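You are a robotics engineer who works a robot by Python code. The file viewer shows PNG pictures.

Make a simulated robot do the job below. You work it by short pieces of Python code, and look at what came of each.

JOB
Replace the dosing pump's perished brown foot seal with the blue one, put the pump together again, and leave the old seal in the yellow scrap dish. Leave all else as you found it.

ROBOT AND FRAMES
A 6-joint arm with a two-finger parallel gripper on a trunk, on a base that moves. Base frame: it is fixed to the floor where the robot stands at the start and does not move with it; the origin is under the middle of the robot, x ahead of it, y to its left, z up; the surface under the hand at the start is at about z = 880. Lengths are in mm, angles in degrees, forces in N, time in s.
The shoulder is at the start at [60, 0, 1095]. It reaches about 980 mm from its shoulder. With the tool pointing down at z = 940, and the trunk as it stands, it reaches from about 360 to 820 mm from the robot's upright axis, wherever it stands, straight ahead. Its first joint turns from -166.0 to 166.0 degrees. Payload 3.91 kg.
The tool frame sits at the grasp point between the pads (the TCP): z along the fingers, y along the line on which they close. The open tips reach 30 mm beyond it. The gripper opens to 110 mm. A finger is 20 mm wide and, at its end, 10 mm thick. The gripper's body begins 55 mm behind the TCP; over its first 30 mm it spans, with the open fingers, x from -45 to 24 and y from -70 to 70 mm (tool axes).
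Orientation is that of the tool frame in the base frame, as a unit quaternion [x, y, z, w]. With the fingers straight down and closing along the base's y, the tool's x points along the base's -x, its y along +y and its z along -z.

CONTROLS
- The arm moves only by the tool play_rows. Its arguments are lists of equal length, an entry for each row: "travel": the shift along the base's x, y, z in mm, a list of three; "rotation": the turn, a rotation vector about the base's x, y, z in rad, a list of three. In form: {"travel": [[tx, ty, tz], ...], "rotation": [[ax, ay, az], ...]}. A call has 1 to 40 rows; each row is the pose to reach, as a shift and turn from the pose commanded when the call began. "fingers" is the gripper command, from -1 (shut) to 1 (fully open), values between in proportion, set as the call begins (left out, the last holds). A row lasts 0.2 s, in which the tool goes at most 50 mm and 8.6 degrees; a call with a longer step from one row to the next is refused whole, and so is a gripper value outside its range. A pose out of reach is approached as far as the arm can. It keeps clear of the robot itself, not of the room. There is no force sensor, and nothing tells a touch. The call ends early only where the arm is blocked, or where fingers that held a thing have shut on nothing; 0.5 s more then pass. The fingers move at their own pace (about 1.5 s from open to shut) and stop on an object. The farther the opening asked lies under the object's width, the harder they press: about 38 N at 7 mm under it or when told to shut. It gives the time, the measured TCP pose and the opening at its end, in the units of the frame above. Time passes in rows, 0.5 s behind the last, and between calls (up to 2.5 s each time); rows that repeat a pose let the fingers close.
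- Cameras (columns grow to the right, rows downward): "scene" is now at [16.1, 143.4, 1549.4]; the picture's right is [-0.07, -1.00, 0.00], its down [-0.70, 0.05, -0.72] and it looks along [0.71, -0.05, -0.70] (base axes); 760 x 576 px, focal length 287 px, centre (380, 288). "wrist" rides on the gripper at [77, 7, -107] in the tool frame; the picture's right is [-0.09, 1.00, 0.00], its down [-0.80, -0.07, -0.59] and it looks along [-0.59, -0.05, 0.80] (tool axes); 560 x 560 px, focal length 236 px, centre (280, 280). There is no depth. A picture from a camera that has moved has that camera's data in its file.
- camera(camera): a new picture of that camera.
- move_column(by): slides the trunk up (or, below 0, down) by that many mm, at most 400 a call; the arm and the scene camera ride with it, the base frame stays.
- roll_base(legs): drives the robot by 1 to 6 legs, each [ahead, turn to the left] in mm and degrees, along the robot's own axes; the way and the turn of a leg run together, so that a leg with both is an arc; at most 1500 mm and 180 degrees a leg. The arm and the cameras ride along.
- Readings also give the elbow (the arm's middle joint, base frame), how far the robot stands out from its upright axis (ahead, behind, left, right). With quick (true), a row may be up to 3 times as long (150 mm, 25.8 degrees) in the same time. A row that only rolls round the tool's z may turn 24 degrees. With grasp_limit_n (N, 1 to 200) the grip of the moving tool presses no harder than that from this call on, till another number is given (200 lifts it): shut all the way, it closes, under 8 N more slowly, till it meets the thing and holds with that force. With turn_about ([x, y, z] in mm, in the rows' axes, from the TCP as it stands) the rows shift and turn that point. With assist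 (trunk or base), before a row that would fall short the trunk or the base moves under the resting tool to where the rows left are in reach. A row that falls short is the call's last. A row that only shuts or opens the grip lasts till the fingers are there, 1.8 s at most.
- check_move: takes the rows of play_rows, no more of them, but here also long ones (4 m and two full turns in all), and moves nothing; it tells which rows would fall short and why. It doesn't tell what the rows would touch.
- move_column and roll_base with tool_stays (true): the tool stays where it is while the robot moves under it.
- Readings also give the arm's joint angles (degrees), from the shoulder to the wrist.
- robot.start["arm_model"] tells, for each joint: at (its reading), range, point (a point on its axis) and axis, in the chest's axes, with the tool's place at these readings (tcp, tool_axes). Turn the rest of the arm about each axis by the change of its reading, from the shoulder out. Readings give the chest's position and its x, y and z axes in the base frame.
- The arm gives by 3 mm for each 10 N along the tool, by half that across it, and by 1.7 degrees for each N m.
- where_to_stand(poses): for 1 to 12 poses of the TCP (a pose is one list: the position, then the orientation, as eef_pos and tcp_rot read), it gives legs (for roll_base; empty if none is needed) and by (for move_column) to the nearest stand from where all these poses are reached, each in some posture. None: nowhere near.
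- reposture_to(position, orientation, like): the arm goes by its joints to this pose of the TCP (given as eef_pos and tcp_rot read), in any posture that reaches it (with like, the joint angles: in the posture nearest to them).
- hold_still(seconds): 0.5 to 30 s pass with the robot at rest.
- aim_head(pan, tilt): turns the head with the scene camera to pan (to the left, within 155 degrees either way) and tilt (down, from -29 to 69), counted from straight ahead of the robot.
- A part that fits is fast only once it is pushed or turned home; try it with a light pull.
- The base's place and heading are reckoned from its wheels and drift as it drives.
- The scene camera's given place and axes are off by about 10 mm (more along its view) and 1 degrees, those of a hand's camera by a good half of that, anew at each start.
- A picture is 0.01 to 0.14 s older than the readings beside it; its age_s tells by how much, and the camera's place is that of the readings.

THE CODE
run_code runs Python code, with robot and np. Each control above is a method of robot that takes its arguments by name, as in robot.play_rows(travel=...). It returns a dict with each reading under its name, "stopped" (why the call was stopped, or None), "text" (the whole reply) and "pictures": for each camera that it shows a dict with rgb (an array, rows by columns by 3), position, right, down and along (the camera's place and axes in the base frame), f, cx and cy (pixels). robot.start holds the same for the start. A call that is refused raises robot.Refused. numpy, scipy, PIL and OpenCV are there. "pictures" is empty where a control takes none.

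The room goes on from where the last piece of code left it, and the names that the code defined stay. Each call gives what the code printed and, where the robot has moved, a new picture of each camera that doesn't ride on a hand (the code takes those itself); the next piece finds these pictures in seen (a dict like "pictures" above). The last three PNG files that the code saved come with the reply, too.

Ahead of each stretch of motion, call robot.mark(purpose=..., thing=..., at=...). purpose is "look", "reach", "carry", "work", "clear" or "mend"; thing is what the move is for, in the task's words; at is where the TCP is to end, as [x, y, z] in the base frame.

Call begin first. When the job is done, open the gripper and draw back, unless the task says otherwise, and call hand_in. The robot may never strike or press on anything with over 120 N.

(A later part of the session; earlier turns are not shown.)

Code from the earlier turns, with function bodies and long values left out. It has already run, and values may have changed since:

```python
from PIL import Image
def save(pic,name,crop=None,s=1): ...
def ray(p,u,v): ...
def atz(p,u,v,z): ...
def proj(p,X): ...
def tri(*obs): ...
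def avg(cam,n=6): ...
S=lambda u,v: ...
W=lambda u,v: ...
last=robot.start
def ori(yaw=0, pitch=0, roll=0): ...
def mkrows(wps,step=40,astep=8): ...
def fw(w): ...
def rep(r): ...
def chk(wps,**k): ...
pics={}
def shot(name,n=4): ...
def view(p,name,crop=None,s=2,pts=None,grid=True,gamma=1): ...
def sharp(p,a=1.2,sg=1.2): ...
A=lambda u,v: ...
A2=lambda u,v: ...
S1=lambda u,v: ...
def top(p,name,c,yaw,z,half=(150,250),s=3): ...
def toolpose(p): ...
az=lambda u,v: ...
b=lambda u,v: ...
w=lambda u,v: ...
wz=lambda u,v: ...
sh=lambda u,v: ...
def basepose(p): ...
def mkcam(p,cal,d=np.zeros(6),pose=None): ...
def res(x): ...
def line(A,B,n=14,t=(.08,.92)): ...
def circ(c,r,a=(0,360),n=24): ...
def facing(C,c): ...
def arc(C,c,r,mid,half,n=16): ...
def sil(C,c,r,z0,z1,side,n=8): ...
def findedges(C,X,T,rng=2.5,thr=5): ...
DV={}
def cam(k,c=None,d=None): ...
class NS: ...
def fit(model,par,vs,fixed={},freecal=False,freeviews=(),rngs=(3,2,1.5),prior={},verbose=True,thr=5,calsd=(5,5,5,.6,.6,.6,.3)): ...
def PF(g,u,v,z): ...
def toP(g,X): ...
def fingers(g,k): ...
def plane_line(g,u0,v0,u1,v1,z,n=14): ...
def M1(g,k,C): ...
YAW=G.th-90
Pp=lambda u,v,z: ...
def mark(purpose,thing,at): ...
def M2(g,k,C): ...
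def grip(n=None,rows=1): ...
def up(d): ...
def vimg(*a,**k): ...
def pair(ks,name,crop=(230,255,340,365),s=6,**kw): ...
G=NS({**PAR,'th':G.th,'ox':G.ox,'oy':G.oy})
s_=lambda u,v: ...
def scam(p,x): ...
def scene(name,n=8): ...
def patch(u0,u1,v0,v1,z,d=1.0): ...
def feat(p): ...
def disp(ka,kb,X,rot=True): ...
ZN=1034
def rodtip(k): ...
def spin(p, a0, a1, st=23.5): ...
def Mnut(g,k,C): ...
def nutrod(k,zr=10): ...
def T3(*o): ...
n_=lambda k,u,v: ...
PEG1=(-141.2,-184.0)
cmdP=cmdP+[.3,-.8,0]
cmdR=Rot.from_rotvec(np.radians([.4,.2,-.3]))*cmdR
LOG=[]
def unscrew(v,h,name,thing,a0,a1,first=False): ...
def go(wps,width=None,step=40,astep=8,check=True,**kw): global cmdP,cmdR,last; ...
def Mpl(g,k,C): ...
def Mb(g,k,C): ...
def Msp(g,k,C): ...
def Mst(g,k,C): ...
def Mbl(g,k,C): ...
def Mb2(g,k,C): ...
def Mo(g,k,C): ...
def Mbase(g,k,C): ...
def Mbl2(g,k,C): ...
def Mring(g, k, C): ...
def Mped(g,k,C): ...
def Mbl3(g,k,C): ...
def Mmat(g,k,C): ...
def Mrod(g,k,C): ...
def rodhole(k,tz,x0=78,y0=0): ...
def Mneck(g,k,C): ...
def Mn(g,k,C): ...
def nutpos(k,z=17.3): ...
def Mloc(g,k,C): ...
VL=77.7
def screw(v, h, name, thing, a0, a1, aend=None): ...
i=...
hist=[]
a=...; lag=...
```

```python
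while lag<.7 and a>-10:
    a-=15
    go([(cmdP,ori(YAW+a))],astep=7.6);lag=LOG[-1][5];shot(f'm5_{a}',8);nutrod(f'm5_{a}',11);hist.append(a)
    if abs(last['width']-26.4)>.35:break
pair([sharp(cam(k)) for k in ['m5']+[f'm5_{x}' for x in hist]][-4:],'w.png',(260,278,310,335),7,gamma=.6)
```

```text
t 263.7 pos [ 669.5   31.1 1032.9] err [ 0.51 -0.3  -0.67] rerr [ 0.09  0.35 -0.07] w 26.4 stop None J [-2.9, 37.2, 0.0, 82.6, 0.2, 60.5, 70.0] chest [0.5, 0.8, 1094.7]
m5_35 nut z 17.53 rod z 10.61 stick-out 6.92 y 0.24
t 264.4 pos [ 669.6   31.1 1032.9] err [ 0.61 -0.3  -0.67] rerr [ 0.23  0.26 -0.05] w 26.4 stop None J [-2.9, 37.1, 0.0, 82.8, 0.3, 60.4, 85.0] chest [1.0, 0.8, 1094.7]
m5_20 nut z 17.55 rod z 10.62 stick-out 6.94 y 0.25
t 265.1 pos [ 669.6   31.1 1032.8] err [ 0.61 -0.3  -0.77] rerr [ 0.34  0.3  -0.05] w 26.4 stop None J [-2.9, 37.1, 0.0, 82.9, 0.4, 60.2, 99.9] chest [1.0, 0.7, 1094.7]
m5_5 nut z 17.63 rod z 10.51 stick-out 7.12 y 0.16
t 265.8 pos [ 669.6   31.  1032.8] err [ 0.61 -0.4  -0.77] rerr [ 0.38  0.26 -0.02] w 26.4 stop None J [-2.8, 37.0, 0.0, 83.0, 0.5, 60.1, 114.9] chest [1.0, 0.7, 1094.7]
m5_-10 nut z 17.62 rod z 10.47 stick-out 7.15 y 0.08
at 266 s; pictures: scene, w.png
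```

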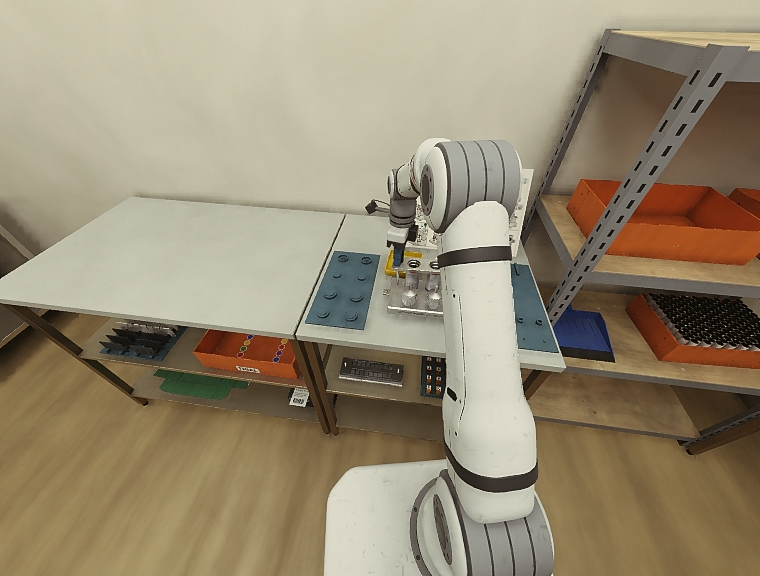

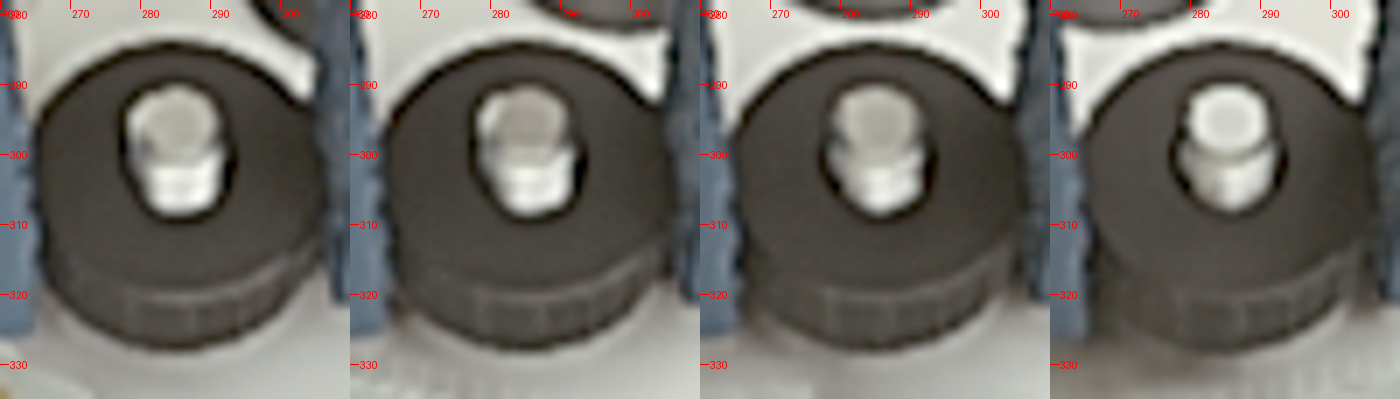

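```python
while lag<.7 and a>-55:
    a-=17
    go([(cmdP,ori(YAW+a))],astep=8.55);lag=LOG[-1][5];shot(f'm5_{a}',8);nutrod(f'm5_{a}',11);hist.append(a)
    if abs(last['width']-26.4)>.35:break
pair([sharp(cam(k)) for k in [f'm5_{x}' for x in hist][-3:]+['n2b']],'w.png',(260,278,310,335),7,gamma=.6)
```

```text
t 266.5 pos [ 669.7   31.  1032.7] err [ 0.71 -0.4  -0.87] rerr [0.36 0.04 0.17] w 26.4 stop None J [-2.8, 37.0, 0.0, 83.1, 0.5, 59.9, 131.6] chest [1.0, 0.7, 1094.7]
m5_-27 nut z 17.63 rod z 10.36 stick-out 7.26 y 0.04
t 267.2 pos [ 669.7   30.9 1032.7] err [ 0.71 -0.5  -0.87] rerr [ 0.43 -0.23  0.22] w 26.4 stop None J [-2.8, 36.9, 0.0, 83.2, 0.5, 59.7, 148.6] chest [0.9, 0.7, 1094.7]
m5_-44 nut z 17.59 rod z 10.41 stick-out 7.19 y 0.05
t 267.9 pos [ 669.6   30.9 1032.6] err [ 0.61 -0.5  -0.97] rerr [ 0.29 -0.42  0.04] w 26.4 stop None J [-2.8, 36.8, 0.0, 83.3, 0.4, 59.5, 165.9] chest [0.9, 0.8, 1094.7]
m5_-61 nut z 17.58 rod z 10.41 stick-out 7.17 y 0.07
at 268 s; pictures: scene, w.png
```

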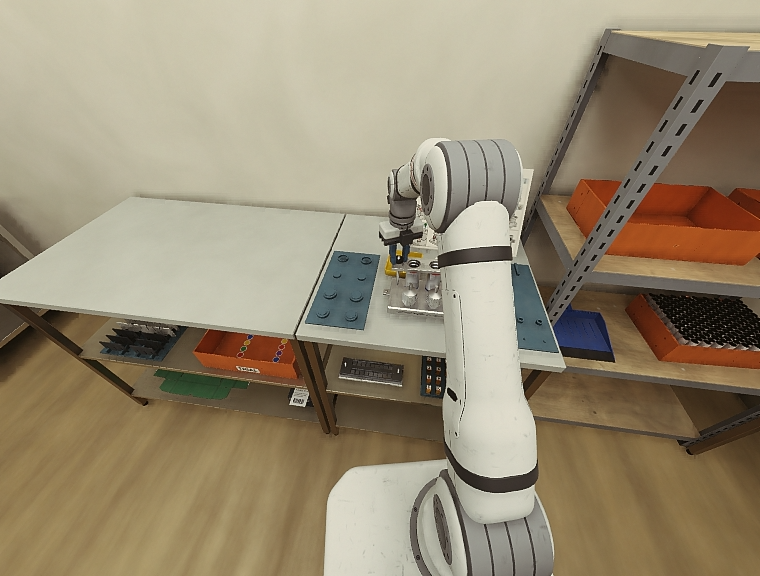

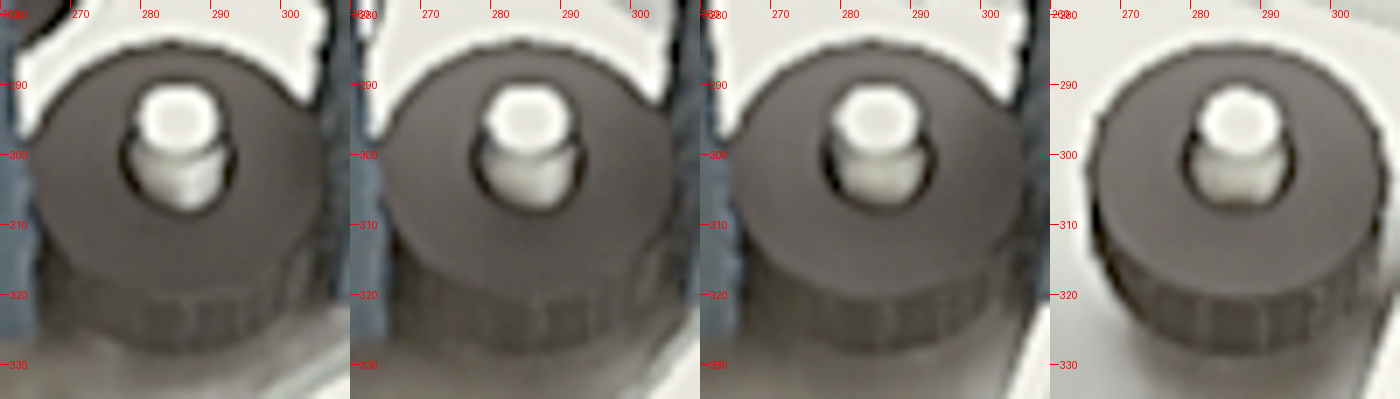

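```python
pair([sharp(cam('n2b')),sharp(cam('m5_-61'))],'w.png',(30,230,230,370),3.6)
pair([pics['s10'],scene('s11')],'s.png',(385,240,465,320),9)
Xs=np.r_[patch(30,45,-100,100,909),patch(55,190,0,130,905,1.5),patch(-150,60,170,310,893,2),patch(-45,-15,95,125,884),patch(-170,100,150,160,883,1.5)]
def Mtilt(g,k,C):
    z=lambda v:g.zp+g.sl*(v-56)/100
    return [line(Pp(27.8+g.du,-90,z(-90)),Pp(27.8+g.du,90,z(90)),40),arc(C,Pp(g.du,-32+g.dv,z(-32)),19.3,0,80),line(Pp(-20,-95+g.dv,z(-95)),Pp(27,-95+g.dv,z(-95)),8),line(Pp(10,95+g.dv,z(95)),Pp(27,95+g.dv,z(95)),8)]
d=disp('n2b','m5_-61',Xs)
pics['n2b']['bp']=(pics['n2b']['cmd'],pics['n2b']['cmdR']);pics['m5_-61']['bp']=(pics['m5_-61']['cmd'],pics['m5_-61']['cmdR']);DV['m5_-61']=d
for k in('n2b','m5_-61'):F=fit(Mtilt,dict(zp=1001.4,sl=0,du=0,dv=0),[k],rngs=(3,2,1.2))
```

```text
n2b -> m5_-61 lag uvz [-0.23  0.87  0.15] rot [ 0.05 -0.5   0.62] cost 0.265
zp=1007.53(0.82) sl=2.34(0.51) du=1.74(0.19) dv=1.56(0.18) | n 60 rms 0.37
zp=1003.84(0.65) sl=-1.26(0.54) du=-0.11(0.15) dv=1.38(0.17) | n 60 rms 0.27
at 268 s; pictures: w.png, s.png
```

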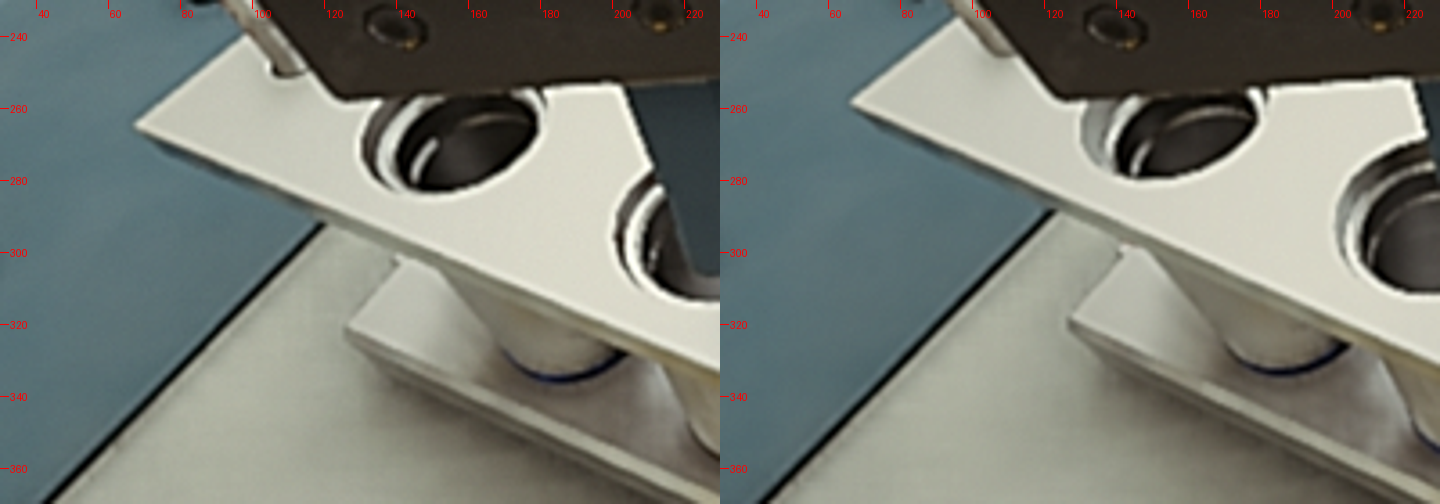

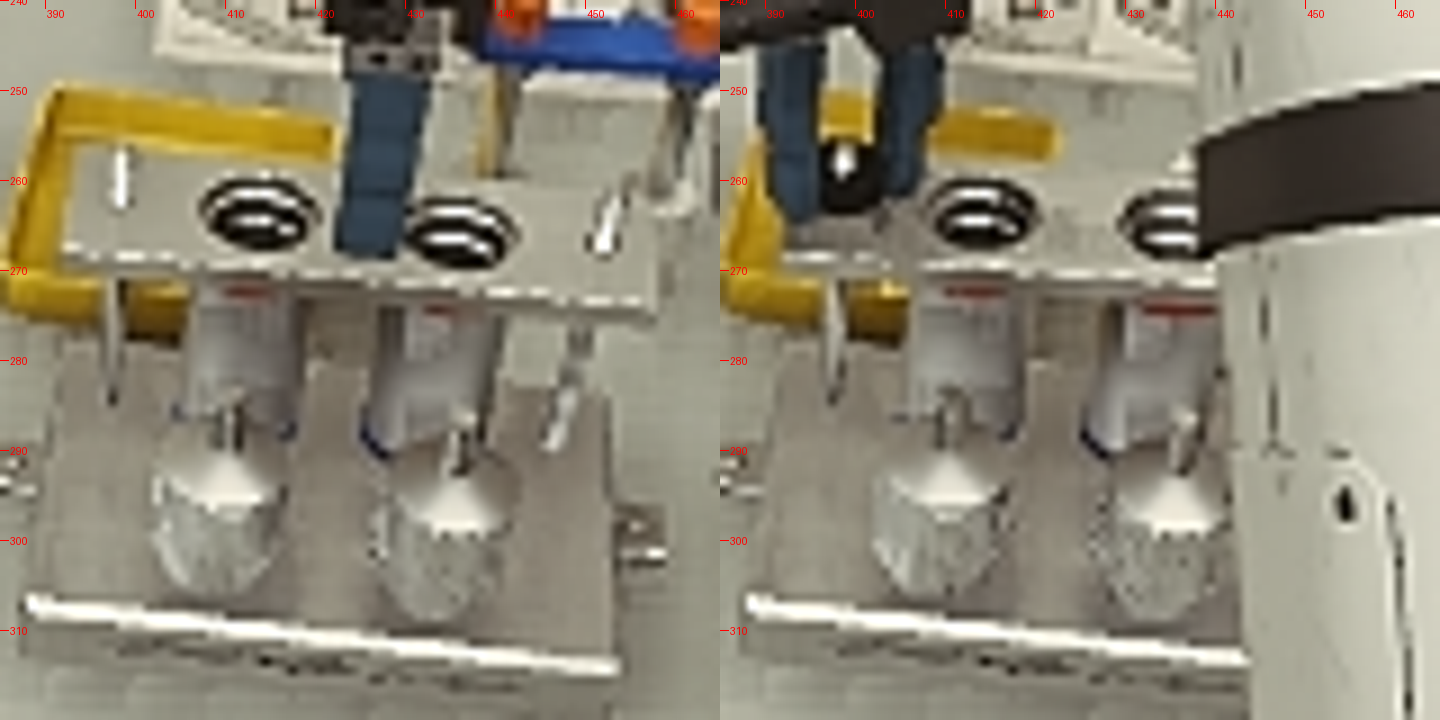

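```python
ims=[]
for k in ['m5','m5_110','m5_95','m5_80','m5_65','m5_50','m5_35','m5_20','m5_5','m5_-10']:
    C=cam(k);u,v=proj(C,Pp(0,-40,1001)).astype(int);u=min(u,505)
    ims.append(vimg(sharp(C),(u-45,v-35,u+50,v+45),3,grid=False))
Image.fromarray(np.vstack([np.hstack(ims[:5]),np.hstack(ims[5:])])).save('w.png')
def Mgap(g,k,C):
    return [arc(C,Pp(g.u,g.v,996.5),15.7,180,50,16),arc(C,Pp(g.u,g.v,g.zp),19.3,180,50,16),arc(C,Pp(g.u,g.v,g.zp),19.3,0,60,16)]
for k in ['m43a','m43','m5a','m5','m5_110','m5_95','m5_80','m5_65','m5_-44','m5_-61','n2b','n2u0']:
    print(k,end=' ');fit(Mgap,dict(u=0,v=-32,zp=1001.4),[k],rngs=(2.5,1.5,1.2))
```

```text
m43a u=0.44(0.22) v=-29.99(0.17) zp=1002.38(0.24) | n 39 rms 0.47
m43 u=0.94(0.33) v=-29.94(0.24) zp=1004.08(0.37) | n 30 rms 0.49
m5a u=-0.27(0.13) v=-31.40(0.09) zp=1002.54(0.27) | n 40 rms 0.55
m5 u=-0.95(0.26) v=-32.32(0.15) zp=1000.43(0.40) | n 29 rms 0.62
m5_110 u=-1.62(0.15) v=-29.80(0.14) zp=1002.89(0.35) | n 30 rms 0.41
m5_95 u=0.36(0.18) v=-32.03(0.16) zp=999.08(0.22) | n 47 rms 0.38
m5_80 u=-1.25(0.22) v=-29.45(0.20) zp=1002.14(0.23) | n 40 rms 0.43
m5_65 u=0.86(0.26) v=-34.98(0.59) zp=996.64(0.57) | n 29 rms 0.33
m5_-44 u=1.51(4.64) v=-31.88(13.83) zp=1003.33(13.67) | n 6 rms 0.44
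m5_-61 u=-0.47(0.36) v=-30.89(0.32) zp=1004.57(0.46) | n 24 rms 0.42
n2b u=1.65(0.33) v=-30.40(0.26) zp=1004.02(0.37) | n 31 rms 0.52
n2u0 u=1.16(0.16) v=-31.06(0.17) zp=1002.65(0.21) | n 40 rms 0.43
at 268 s; pictures: w.png
```

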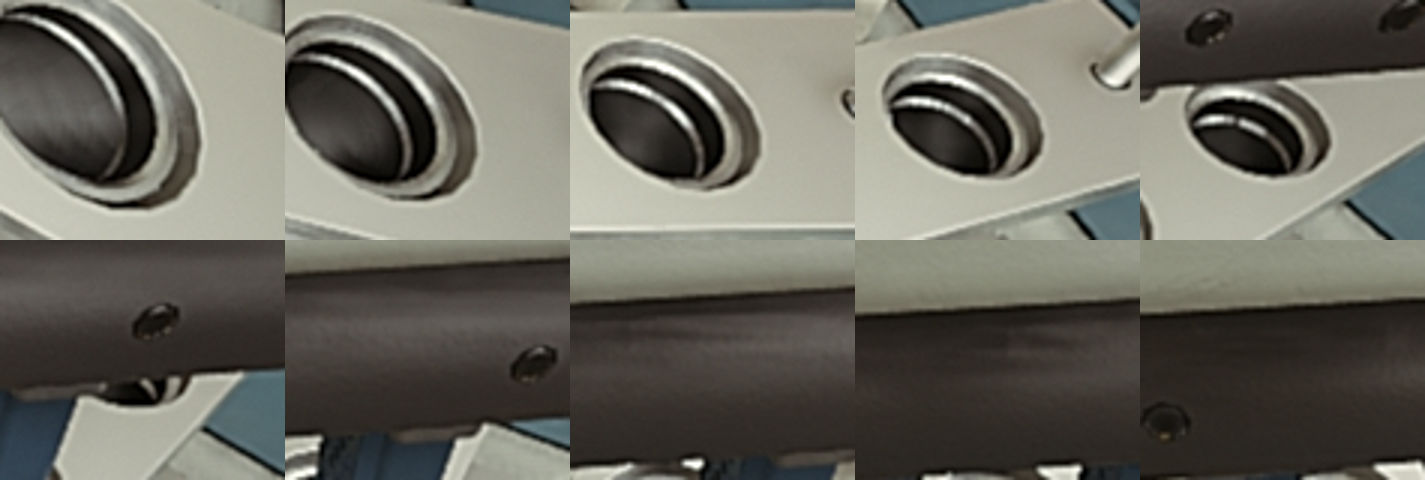

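```python
mark('mend','left black nut',Pp(0,78,ZN))
spin(cmdP,-61,80);shot('m6',8)
pair([pics['s10'],scene('s12')],'s.png',(385,240,465,320),9)
pts=np.r_[circ(Pp(0,-78,1023),3.6,n=12)[0],circ(Pp(0,-78,1001.4),5,n=12)[0],circ(Pp(0,-32,1001.4),19.3)[0],circ(Pp(0,-32,996.5),15.7)[0],plane_line(G,-27.8,-95,-27.8,95,1001.4,50)[0],plane_line(G,-27.8,-95,27.8,-95,1001.4)[0]]
pair([sharp(cam('m5_80')),sharp(cam('m6'))],'w.png',(400,220,540,330),5,pts=pts)
```

```text
t 269.7 pos [ 669.3   31.1 1033.1] err [ 0.31 -0.3  -0.47] rerr [-0.18  0.27  0.21] w 26.4 stop None J [-3.1, 37.1, 0.0, 82.8, -0.2, 60.4, 25.3] chest [0.6, 0.6, 1094.7]
at 270 s; pictures: scene, s.png, w.png
```

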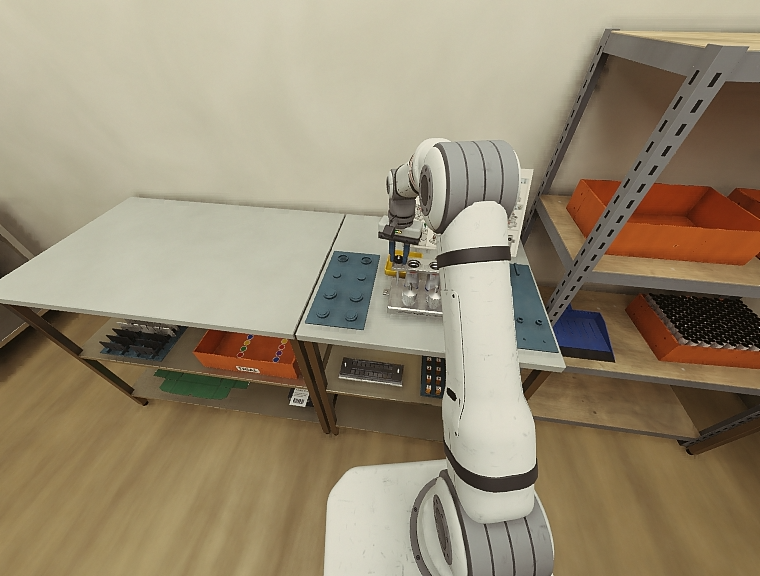

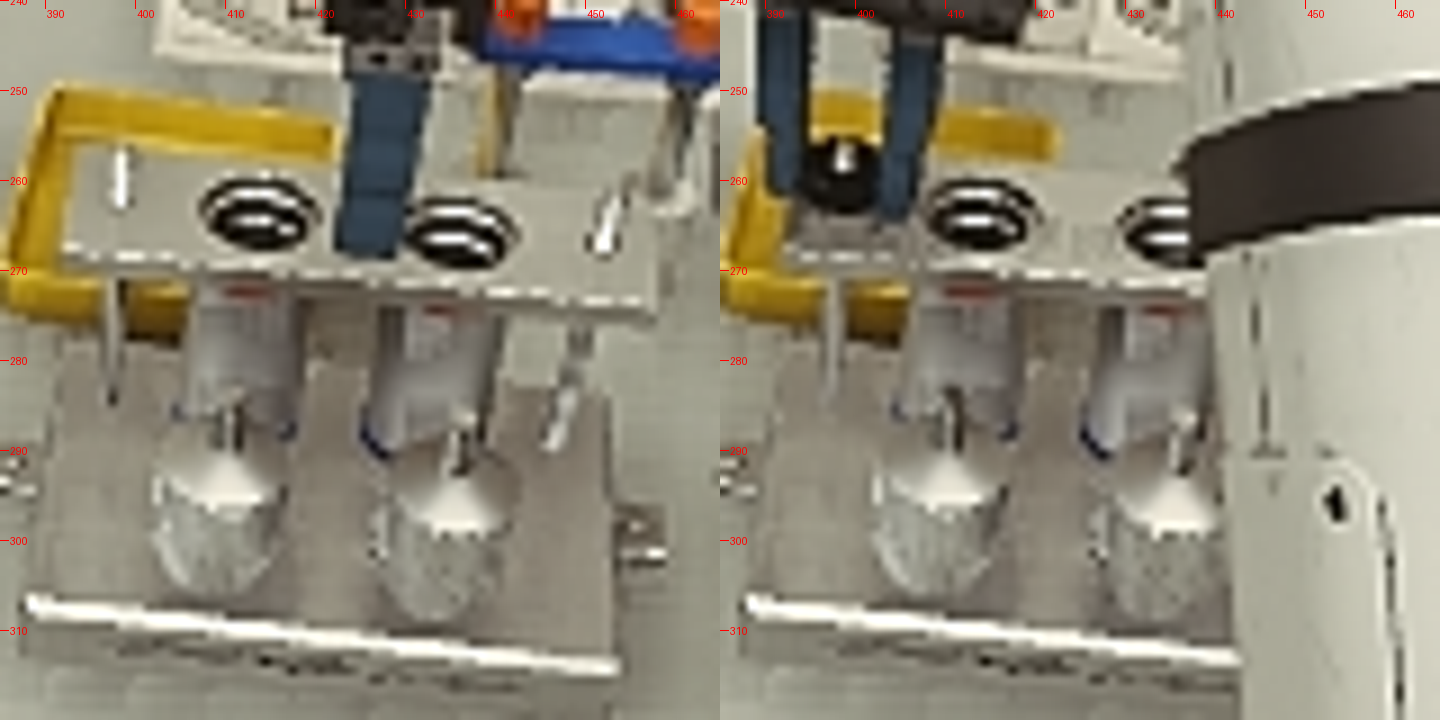

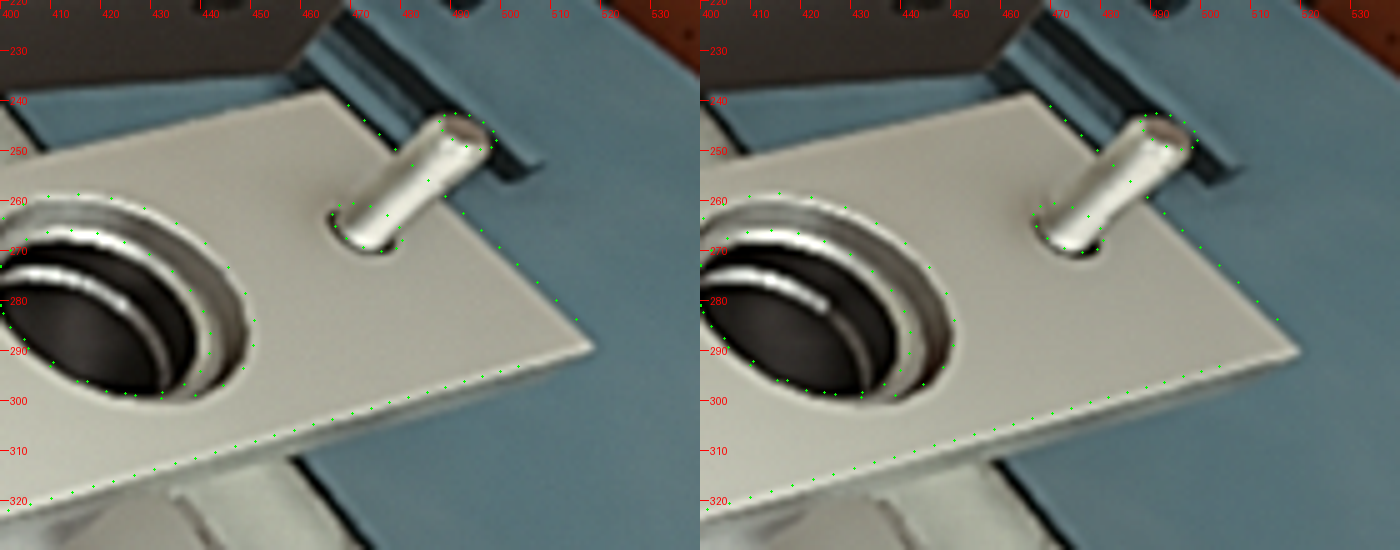

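```python
mark('clear','left black nut',Pp(0,78,1066))
go([(cmdP,)],width=40)
mark('reach','right black nut',Pp(*PEG1,917.2))
go([(Pp(0,VL,1062),None,15),(Pp(-20,45,1076),ori(YAW+85),30),(Pp(-95,-100,1066),ori(YAW+100),42),(Pp(-132,-168,1010),ori(YAW+107),35),(Pp(*PEG1,950),ori(YAW+110),25),(Pp(*PEG1,917.2),None,11)])
shot('p4');nutpos('p1o');nutpos('p4')
pair(['p1o','p4'],'w.png',(240,260,330,350),7,gamma=.6)
```

```text
t 270.2 pos [ 669.5   31.1 1032.7] err [ 0.51 -0.3  -0.87] rerr [-0.18  0.27  0.21] w 40.6 stop None J [-3.1, 37.2, 0.0, 82.8, -0.2, 60.3, 25.3] chest [0.8, 0.5, 1094.7]
t 274.1 pos [ 475.1 -195.2  916.2] err [-0.39 -0.8  -1.  ] rerr [-0.02  0.23  0.04] w 40.6 stop None J [25.1, 30.7, 0.0, 118.4, -0.2, 31.1, -32.7] chest [0.7, 0.5, 1094.7]
p1o {'x': -0.28, 'y': -0.13}
p4 {'x': -1.05, 'y': 0.57}
at 274 s; pictures: scene, w.png
```

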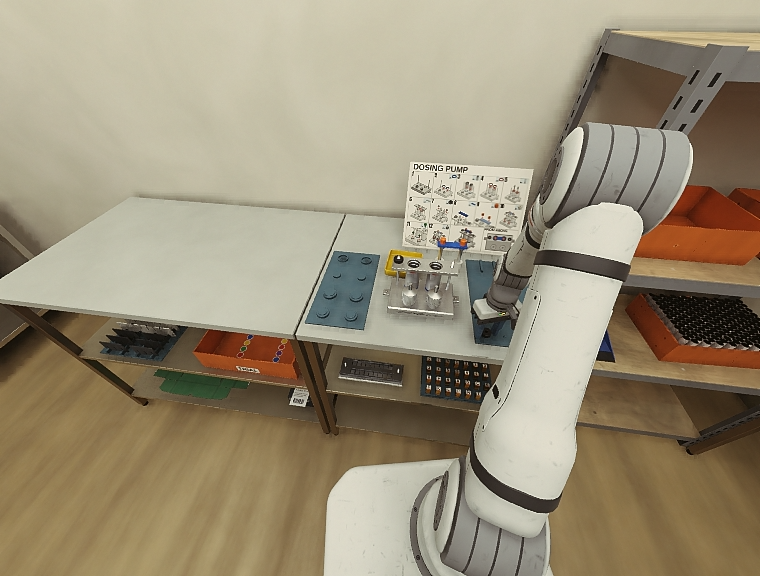

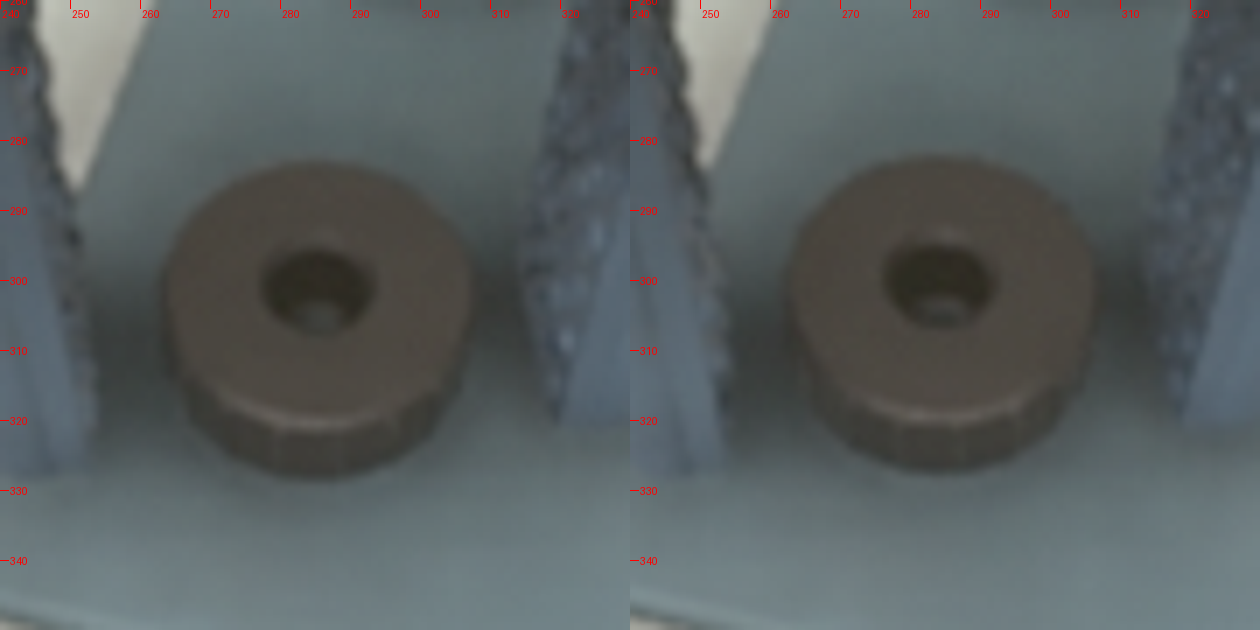

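```python
mark('carry','right black nut',Pp(0,-78,ZN+5))
go([(cmdP+cmdR.apply([-.8,.5,-.3]),)]*2,width=0);assert 24<last['width']<28.5
go([(up(12),None,6),(Pp(*PEG1,960),None,16),(Pp(-125,-172,1025),ori(YAW+145),30),(Pp(-50,-115,1090),ori(YAW+215),35),(Pp(0,-78,1093),ori(YAW+255),25)],astep=8.4)
shot('k1',8);nutpos('k1')
C=cam('k1@t');view(sharp(C),'w.png',(245,270,325,370),11,pts=np.r_[circ([0,0,70],3.5,n=16)[0],circ([0,0,91.6],5,n=16)[0]],gamma=1.3)
```

```text
t 275.0 pos [ 475.9 -194.3  917.4] err [-0.32 -0.51 -0.1 ] rerr [-0.13  0.22  0.04] w 25.7 stop None J [24.9, 30.7, 0.0, 118.3, -0.4, 31.2, -32.3] chest [0.5, 0.3, 1094.7]
t 280.1 pos [ 636.2 -121.1 1092.6] err [ 0.24 -0.34 -0.4 ] rerr [ 0.06 -0.25  0.18] w 25.7 stop None J [11.9, 30.7, 0.0, 84.3, 0.2, 64.8, -164.9] chest [0.4, 0.5, 1094.7]
k1 {'x': -0.91, 'y': -0.14}
at 280 s; pictures: scene, w.png
```

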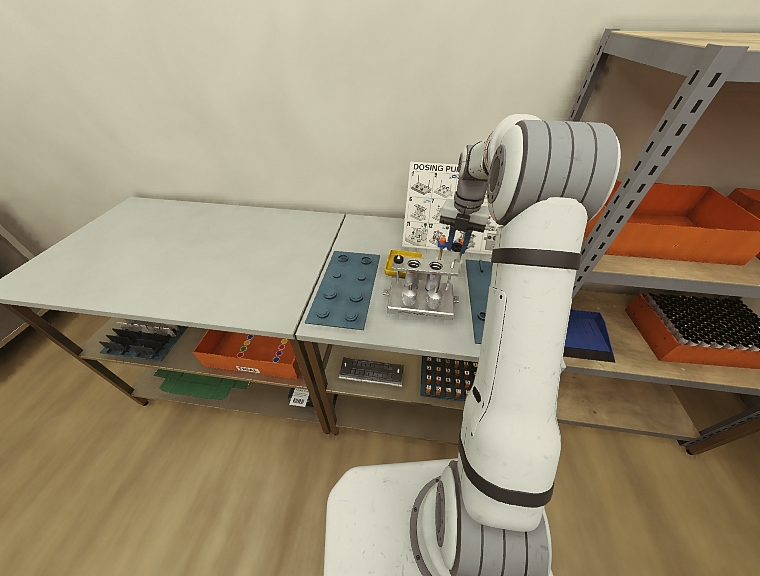

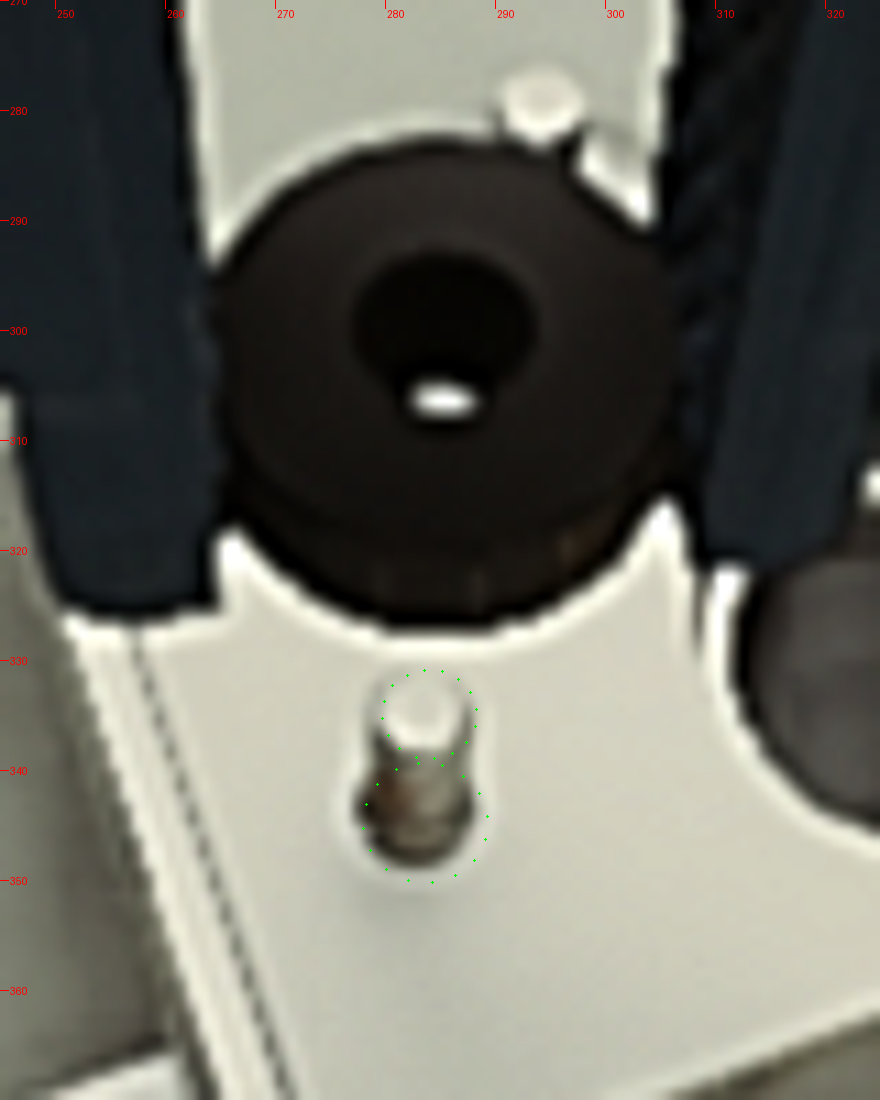

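```python
off=cmdR.apply([.2,.8,0]);VR=-78.3
go([(Pp(0,-78,1060)+off,None,12),(Pp(0,-78,1050)+off,None,2.5)])
assert last['eef_pos'][2]<1052.8
go([(Pp(0,-78,1036.5)+off,None,2.7)]);shot('k2');F=nutrod('k2',15)
assert .8<F.par['zn']-F.par['zr']<2.6
mark('work','right black nut',Pp(0,-78,ZN+3.5))
spin(Pp(0,VR,ZN+1.5),255,-75);shot('k3');nutrod('k3',14)
pair(['k2','k3'],'w.png',(250,270,320,340),10,gamma=.6)
```

```text
t 281.7 pos [ 636.  -120.8 1050. ] err [0.23 0.76 0.  ] rerr [ 0.14 -0.39  0.06] w 25.7 stop None J [12.0, 32.9, 0.0, 87.5, 0.2, 59.3, -164.9] chest [0.8, 0.6, 1094.7]
t 283.1 pos [ 636.4 -119.3 1037.7] err [0.63 2.26 1.2 ] rerr [ 0.03 -0.36  0.06] w 25.8 stop None J [11.9, 33.8, 0.0, 88.2, 0.2, 57.7, -164.8] chest [0.7, 0.8, 1094.8]
k2 nut z 16.48 rod z 14.53 stick-out 1.95 y -0.02
t 286.5 pos [ 637.1 -122.1 1037.8] err [ 1.2  -1.05  2.3 ] rerr [ 0.23 -0.22  0.23] w 25.8 stop None J [12.0, 34.0, 0.0, 88.0, 0.4, 57.9, 164.8] chest [0.4, 0.9, 1094.7]
k3 nut z 16.45 rod z 13.5 stick-out 2.95 y 0.01
at 287 s; pictures: scene, w.png
```

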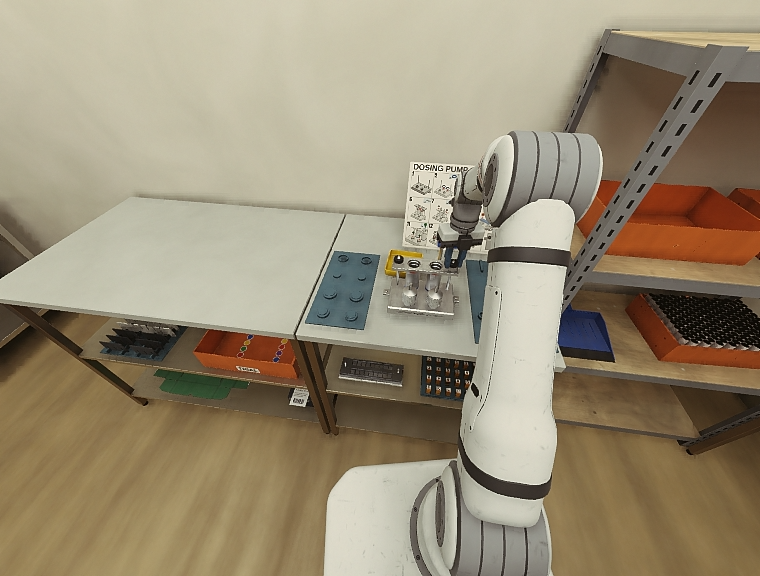

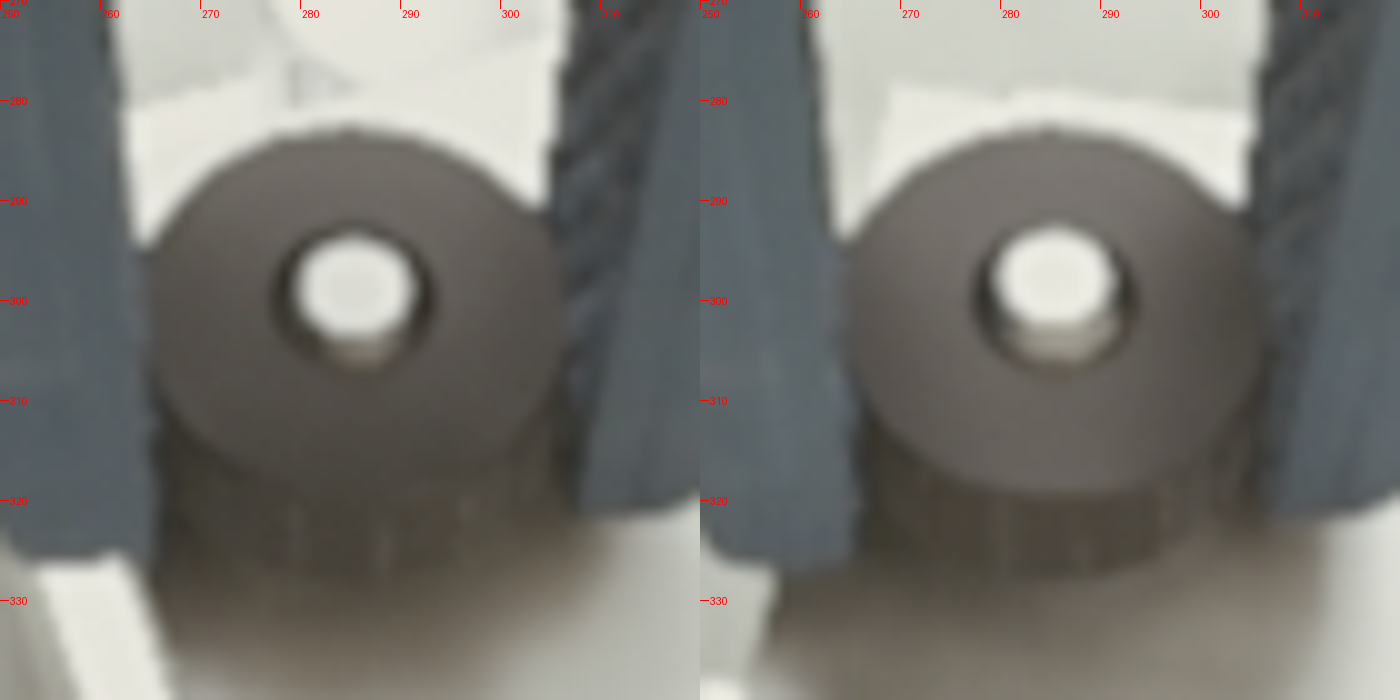

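```python
for i in range(1,4):
    lag=screw(VR,4.6-1.15*i,f'k4{i}','right black nut',-75,255)
    if lag>.8:break
pair([f'k4{i}a',f'k4{i}'],'w.png',(250,270,320,340),10,gamma=.6)
```

```text
t 287.3 pos [ 637.1 -121.9 1035.9] err [ 1.2  -0.85  0.4 ] rerr [ 0.23 -0.22  0.23] w 37.8 stop None J [12.0, 34.0, 0.0, 88.2, 0.3, 57.7, 164.8] chest [0.7, 0.5, 1094.7]
t 290.8 pos [ 637.1 -122.  1037.9] err [ 1.2  -0.95 -0.05] rerr [-0.03 -0.11  0.42] w 37.8 stop None J [11.9, 33.9, 0.0, 87.9, 0.0, 58.1, -165.1] chest [0.8, 0.6, 1094.7]
t 291.5 pos [ 636.7 -120.5 1037.6] err [ 0.8   0.55 -0.35] rerr [ 0.08 -0.14 -0.05] w 26.9 stop None J [11.9, 33.9, 0.0, 88.0, 0.1, 58.1, -164.6] chest [0.6, 0.7, 1094.7]
k41a nut z 18.0 rod z 14.98 stick-out 3.02 y 0.01
t 294.9 pos [ 636.6 -121.3 1036.2] err [ 0.7  -0.25  0.2 ] rerr [ 0.   -0.11 -0.  ] w 26.8 stop None J [11.9, 34.0, 0.0, 88.0, 0.2, 58.0, 165.3] chest [0.6, 0.8, 1094.7]
k41 nut z 17.97 rod z 13.83 stick-out 4.13 y -0.01
t 295.7 pos [ 636.9 -121.6 1036.6] err [ 1.   -0.55  0.6 ] rerr [ 0.12 -0.11  0.23] w 37.4 stop None J [12.0, 34.0, 0.0, 88.0, 0.1, 57.9, 164.9] chest [0.7, 0.5, 1094.7]
t 299.1 pos [ 637.2 -121.7 1036.6] err [ 1.3  -0.65 -0.2 ] rerr [-0.11  0.03  0.18] w 37.4 stop None J [11.9, 34.0, 0.0, 87.9, -0.1, 58.1, -164.8] chest [0.7, 0.5, 1094.7]
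t 299.9 pos [ 636.4 -121.3 1038.3] err [ 0.5  -0.25  1.5 ] rerr [ 0.03 -0.36  0.18] w 25.7 stop None J [11.9, 33.8, 0.0, 88.1, 0.2, 57.9, -165.0] chest [0.4, 0.8, 1094.8]
k42a nut z 19.48 rod z 15.37 stick-out 4.11 y 0.0
t 303.4 pos [ 636.3 -121.6 1035.5] err [ 0.4  -0.55  0.65] rerr [ 0.12 -0.34  0.45] w 25.6 stop None J [11.9, 33.8, 0.0, 88.3, 0.2, 57.6, 164.8] chest [0.5, 0.6, 1094.7]
k42 nut z 19.4 rod z 14.23 stick-out 5.17 y -0.05
t 304.3 pos [ 636.2 -121.2 1035.9] err [ 0.3  -0.15  1.05] rerr [ 0.12 -0.34 -0.12] w 37.7 stop None J [11.9, 33.9, 0.0, 88.3, 0.2, 57.5, 165.4] chest [0.6, 0.5, 1094.7]
t 307.8 pos [ 636.7 -121.3 1035.6] err [ 0.8  -0.25 -0.05] rerr [0.03 0.11 0.18] w 37.7 stop None J [12.0, 34.0, 0.0, 88.2, 0.0, 57.8, -165.0] chest [0.8, 0.5, 1094.7]
t 308.5 pos [ 637.3 -120.2 1035.9] err [1.4  0.85 0.25] rerr [0.03 0.11 0.29] w 25.6 stop None J [11.9, 34.0, 0.0, 88.0, 0.1, 58.0, -165.0] chest [0.7, 0.8, 1094.7]
k43a nut z 18.18 rod z 12.9 stick-out 5.28 y -0.02
t 312.0 pos [ 635.5 -119.8 1034.7] err [-0.4   1.25  1.  ] rerr [ 0.23 -0.22 -0.35] w 25.6 stop None J [11.9, 34.0, 0.0, 88.3, 0.3, 57.5, 165.4] chest [0.7, 0.6, 1094.7]
k43 nut z 18.13 rod z 11.77 stick-out 6.36 y -0.05
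at 312 s; pictures: scene, w.png
```

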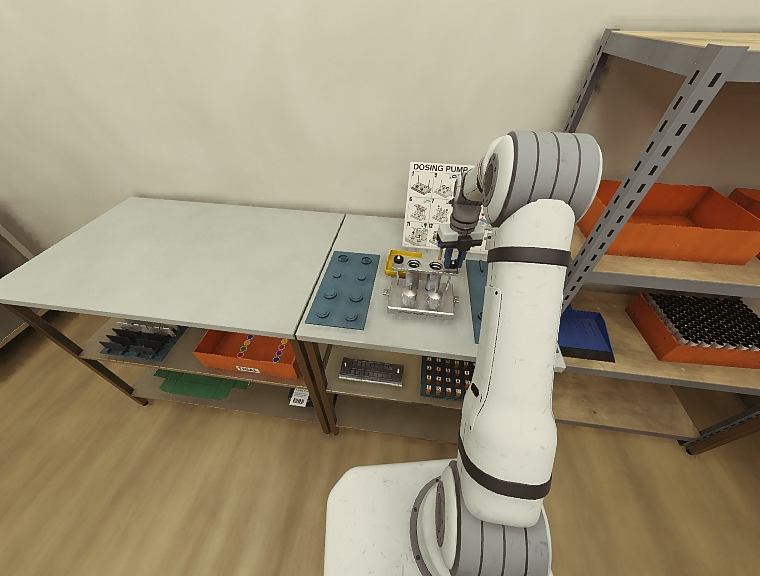

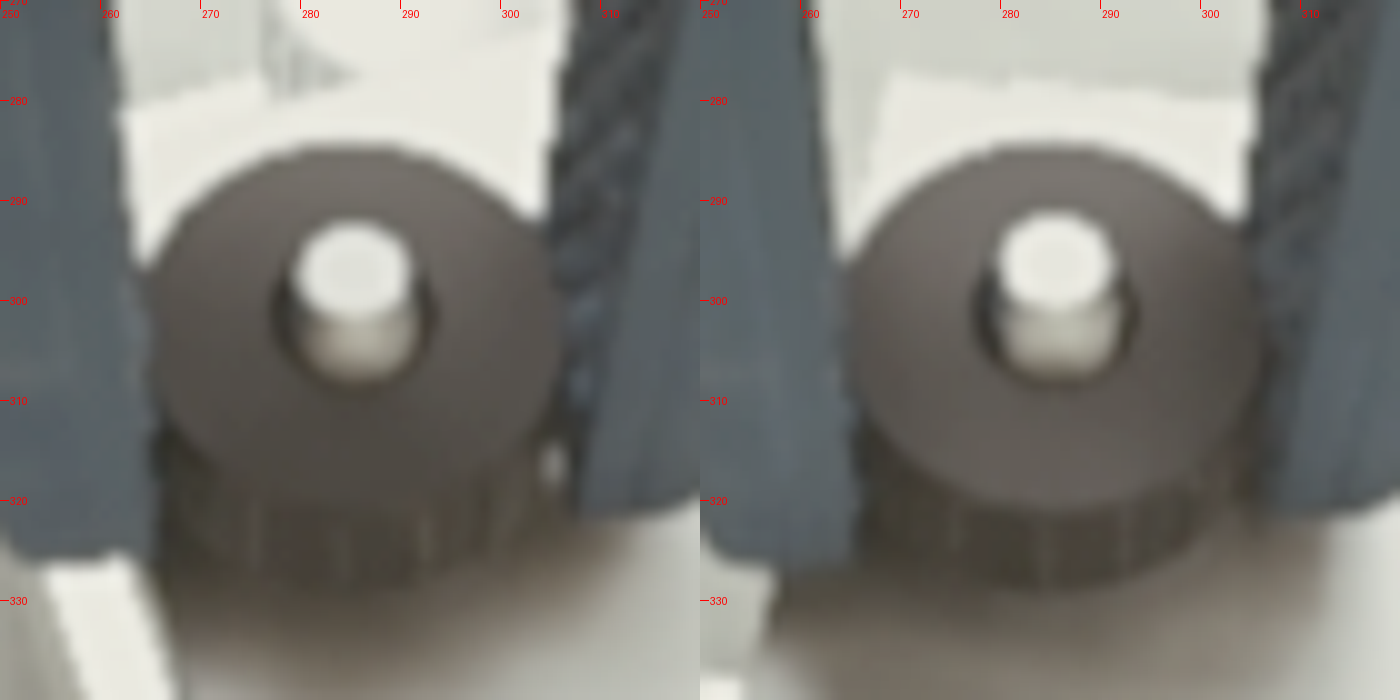

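```python
lag=screw(VR,0,'k5','right black nut',-75,220,aend=115)
a=115;hist=[];w0_=last['width']
while lag<.8 and a>25:
    a-=15
    go([(cmdP,ori(YAW+a))],astep=7.6);lag=LOG[-1][5];shot(f'k5_{a}',8);nutrod(f'k5_{a}',11);hist.append(a)
    if abs(last['width']-w0_)>.35:break
pair([sharp(cam(k)) for k in ['k5']+[f'k5_{x}' for x in hist]][-4:],'w.png',(260,278,310,335),7,gamma=.6)
```

```text
t 312.8 pos [ 635.  -121.1 1033.6] err [-0.9  -0.05 -0.1 ] rerr [ 0.23 -0.22  0.11] w 37.9 stop None J [11.9, 34.0, 0.0, 88.5, 0.3, 57.4, 165.0] chest [0.7, 0.5, 1094.7]
t 316.1 pos [ 635.1 -119.6 1034.8] err [-0.8   1.45  0.3 ] rerr [-0.22 -0.14  0.24] w 37.9 stop None J [11.8, 34.0, 0.0, 88.2, -0.2, 57.6, -129.7] chest [0.7, 0.6, 1094.7]
t 316.8 pos [ 635.5 -119.6 1034.4] err [-0.4   1.45 -0.1 ] rerr [-0.16 -0.04  0.4 ] w 26.2 stop None J [11.8, 34.0, 0.0, 88.2, -0.2, 57.6, -129.7] chest [0.8, 0.5, 1094.7]
k5a nut z 17.55 rod z 11.18 stick-out 6.37 y 0.08
t 318.4 pos [ 636.5 -120.5 1034.6] err [0.6  0.55 1.26] rerr [-0.15  0.33  0.22] w 26.2 stop None J [11.8, 34.2, 0.0, 87.9, -0.1, 58.1, -24.8] chest [0.5, 0.9, 1094.7]
k5 nut z 17.34 rod z 10.61 stick-out 6.73 y 0.16
t 319.2 pos [ 636.5 -120.3 1034.6] err [0.6  0.75 1.26] rerr [0.   0.23 0.41] w 26.2 stop None J [11.8, 34.2, 0.0, 87.9, -0.1, 58.1, -10.0] chest [0.5, 0.8, 1094.7]
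k5_100 nut z 17.35 rod z 10.48 stick-out 6.87 y 0.21
t 319.9 pos [ 636.5 -120.2 1034.5] err [0.6  0.85 1.16] rerr [0.15 0.21 0.57] w 26.2 stop None J [11.9, 34.2, 0.0, 87.9, 0.0, 58.1, 4.8] chest [0.5, 0.8, 1094.7]
k5_85 nut z 17.38 rod z 10.42 stick-out 6.96 y 0.21
t 320.6 pos [ 636.5 -120.2 1034.5] err [0.6  0.85 1.16] rerr [0.17 0.19 0.67] w 26.2 stop None J [11.9, 34.3, 0.0, 87.9, 0.2, 58.2, 19.6] chest [0.5, 0.8, 1094.7]
k5_70 nut z 17.38 rod z 10.33 stick-out 7.06 y 0.29
t 321.3 pos [ 636.6 -120.1 1034.4] err [0.7  0.95 1.06] rerr [0.2  0.16 0.73] w 26.2 stop None J [11.9, 34.2, 0.0, 87.9, 0.2, 58.1, 34.5] chest [0.5, 0.8, 1094.7]
k5_55 nut z 17.27 rod z 10.29 stick-out 6.98 y 0.22
t 322.0 pos [ 636.8 -120.4 1033.8] err [0.9  0.65 0.46] rerr [ 0.26 -0.02  0.81] w 26.4 stop None J [11.9, 34.1, 0.0, 88.2, 0.2, 57.8, 49.4] chest [0.7, 0.8, 1094.7]
k5_40 nut z 17.09 rod z 10.22 stick-out 6.88 y 0.26
at 322 s; pictures: scene, w.png
```

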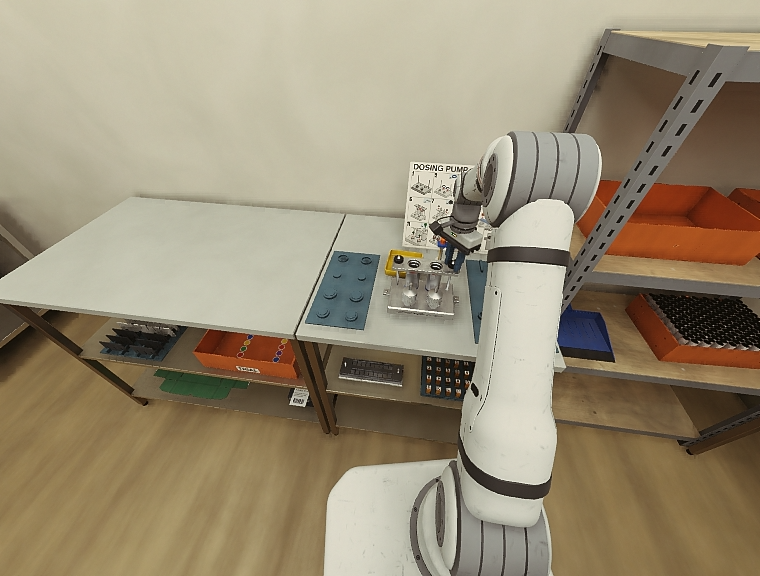

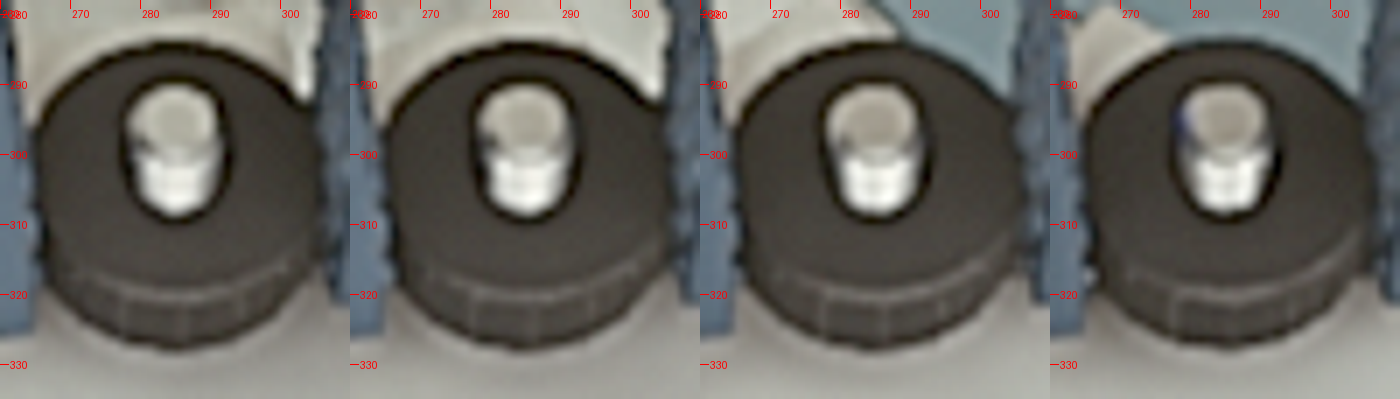

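```python
mark('clear','right black nut',Pp(0,-78,1062))
go([(cmdP,)],width=40)
mark('reach','left black nut',Pp(0,78,ZN))
go([(Pp(0,VR,1058),None,13),(Pp(0,-60,1070),ori(YAW+48),25),(Pp(0,60,1070),ori(YAW+92),30),(Pp(0,VL,1058),ori(YAW+100),25),(Pp(0,VL,ZN),None,9)])
shot('m7');nutpos('m7')
mark('work','left black nut',Pp(0,78,ZN))
grip();assert 24<last['width']<28.5
shot('m7_100',8);nutrod('m7_100',11)
a=100;hist=[100];w0_=last['width'];lag=0
while lag<.75 and a>0:
    a-=17
    go([(cmdP,ori(YAW+a))],astep=8.55);lag=LOG[-1][5];shot(f'm7_{a}',8);nutrod(f'm7_{a}',11);hist.append(a)
    if abs(last['width']-w0_)>.5:break
pair([sharp(cam(f'm7_{x}')) for x in hist][-4:],'w.png',(260,278,310,335),7,gamma=.6)
```

```text
t 322.8 pos [ 635.1 -121.6 1034.1] err [-0.8  -0.55  0.76] rerr [ 0.1  -0.06  0.24] w 40.2 stop None J [12.0, 34.1, 0.0, 88.3, 0.2, 57.6, 49.8] chest [0.7, 0.5, 1094.7]
t 325.8 pos [ 668.8   30.4 1034.4] err [-0.19 -1.    0.4 ] rerr [-0.22  0.23 -0.04] w 40.2 stop None J [-3.0, 37.1, 0.0, 82.8, -0.3, 60.3, 5.4] chest [0.8, 0.5, 1094.7]
m7 {'x': 0.2, 'y': 0.84}
t 326.6 pos [ 670.1   31.8 1035.4] err [1.11 0.4  1.4 ] rerr [-0.22  0.23 -0.04] w 25.4 stop None J [-3.0, 37.0, 0.0, 82.9, -0.2, 60.3, 5.5] chest [0.6, 0.7, 1094.7]
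m7_100 nut z 17.33 rod z 10.44 stick-out 6.89 y 0.27
t 327.4 pos [ 670.1   32.  1035.4] err [1.11 0.6  1.4 ] rerr [0.17 0.32 1.89] w 25.0 stop None J [-2.9, 37.1, 0.0, 82.7, 0.1, 60.6, 20.2] chest [0.4, 0.8, 1094.7]
m7_83 nut z 17.15 rod z 10.3 stick-out 6.85 y 0.36
at 327 s; pictures: scene, w.png
```

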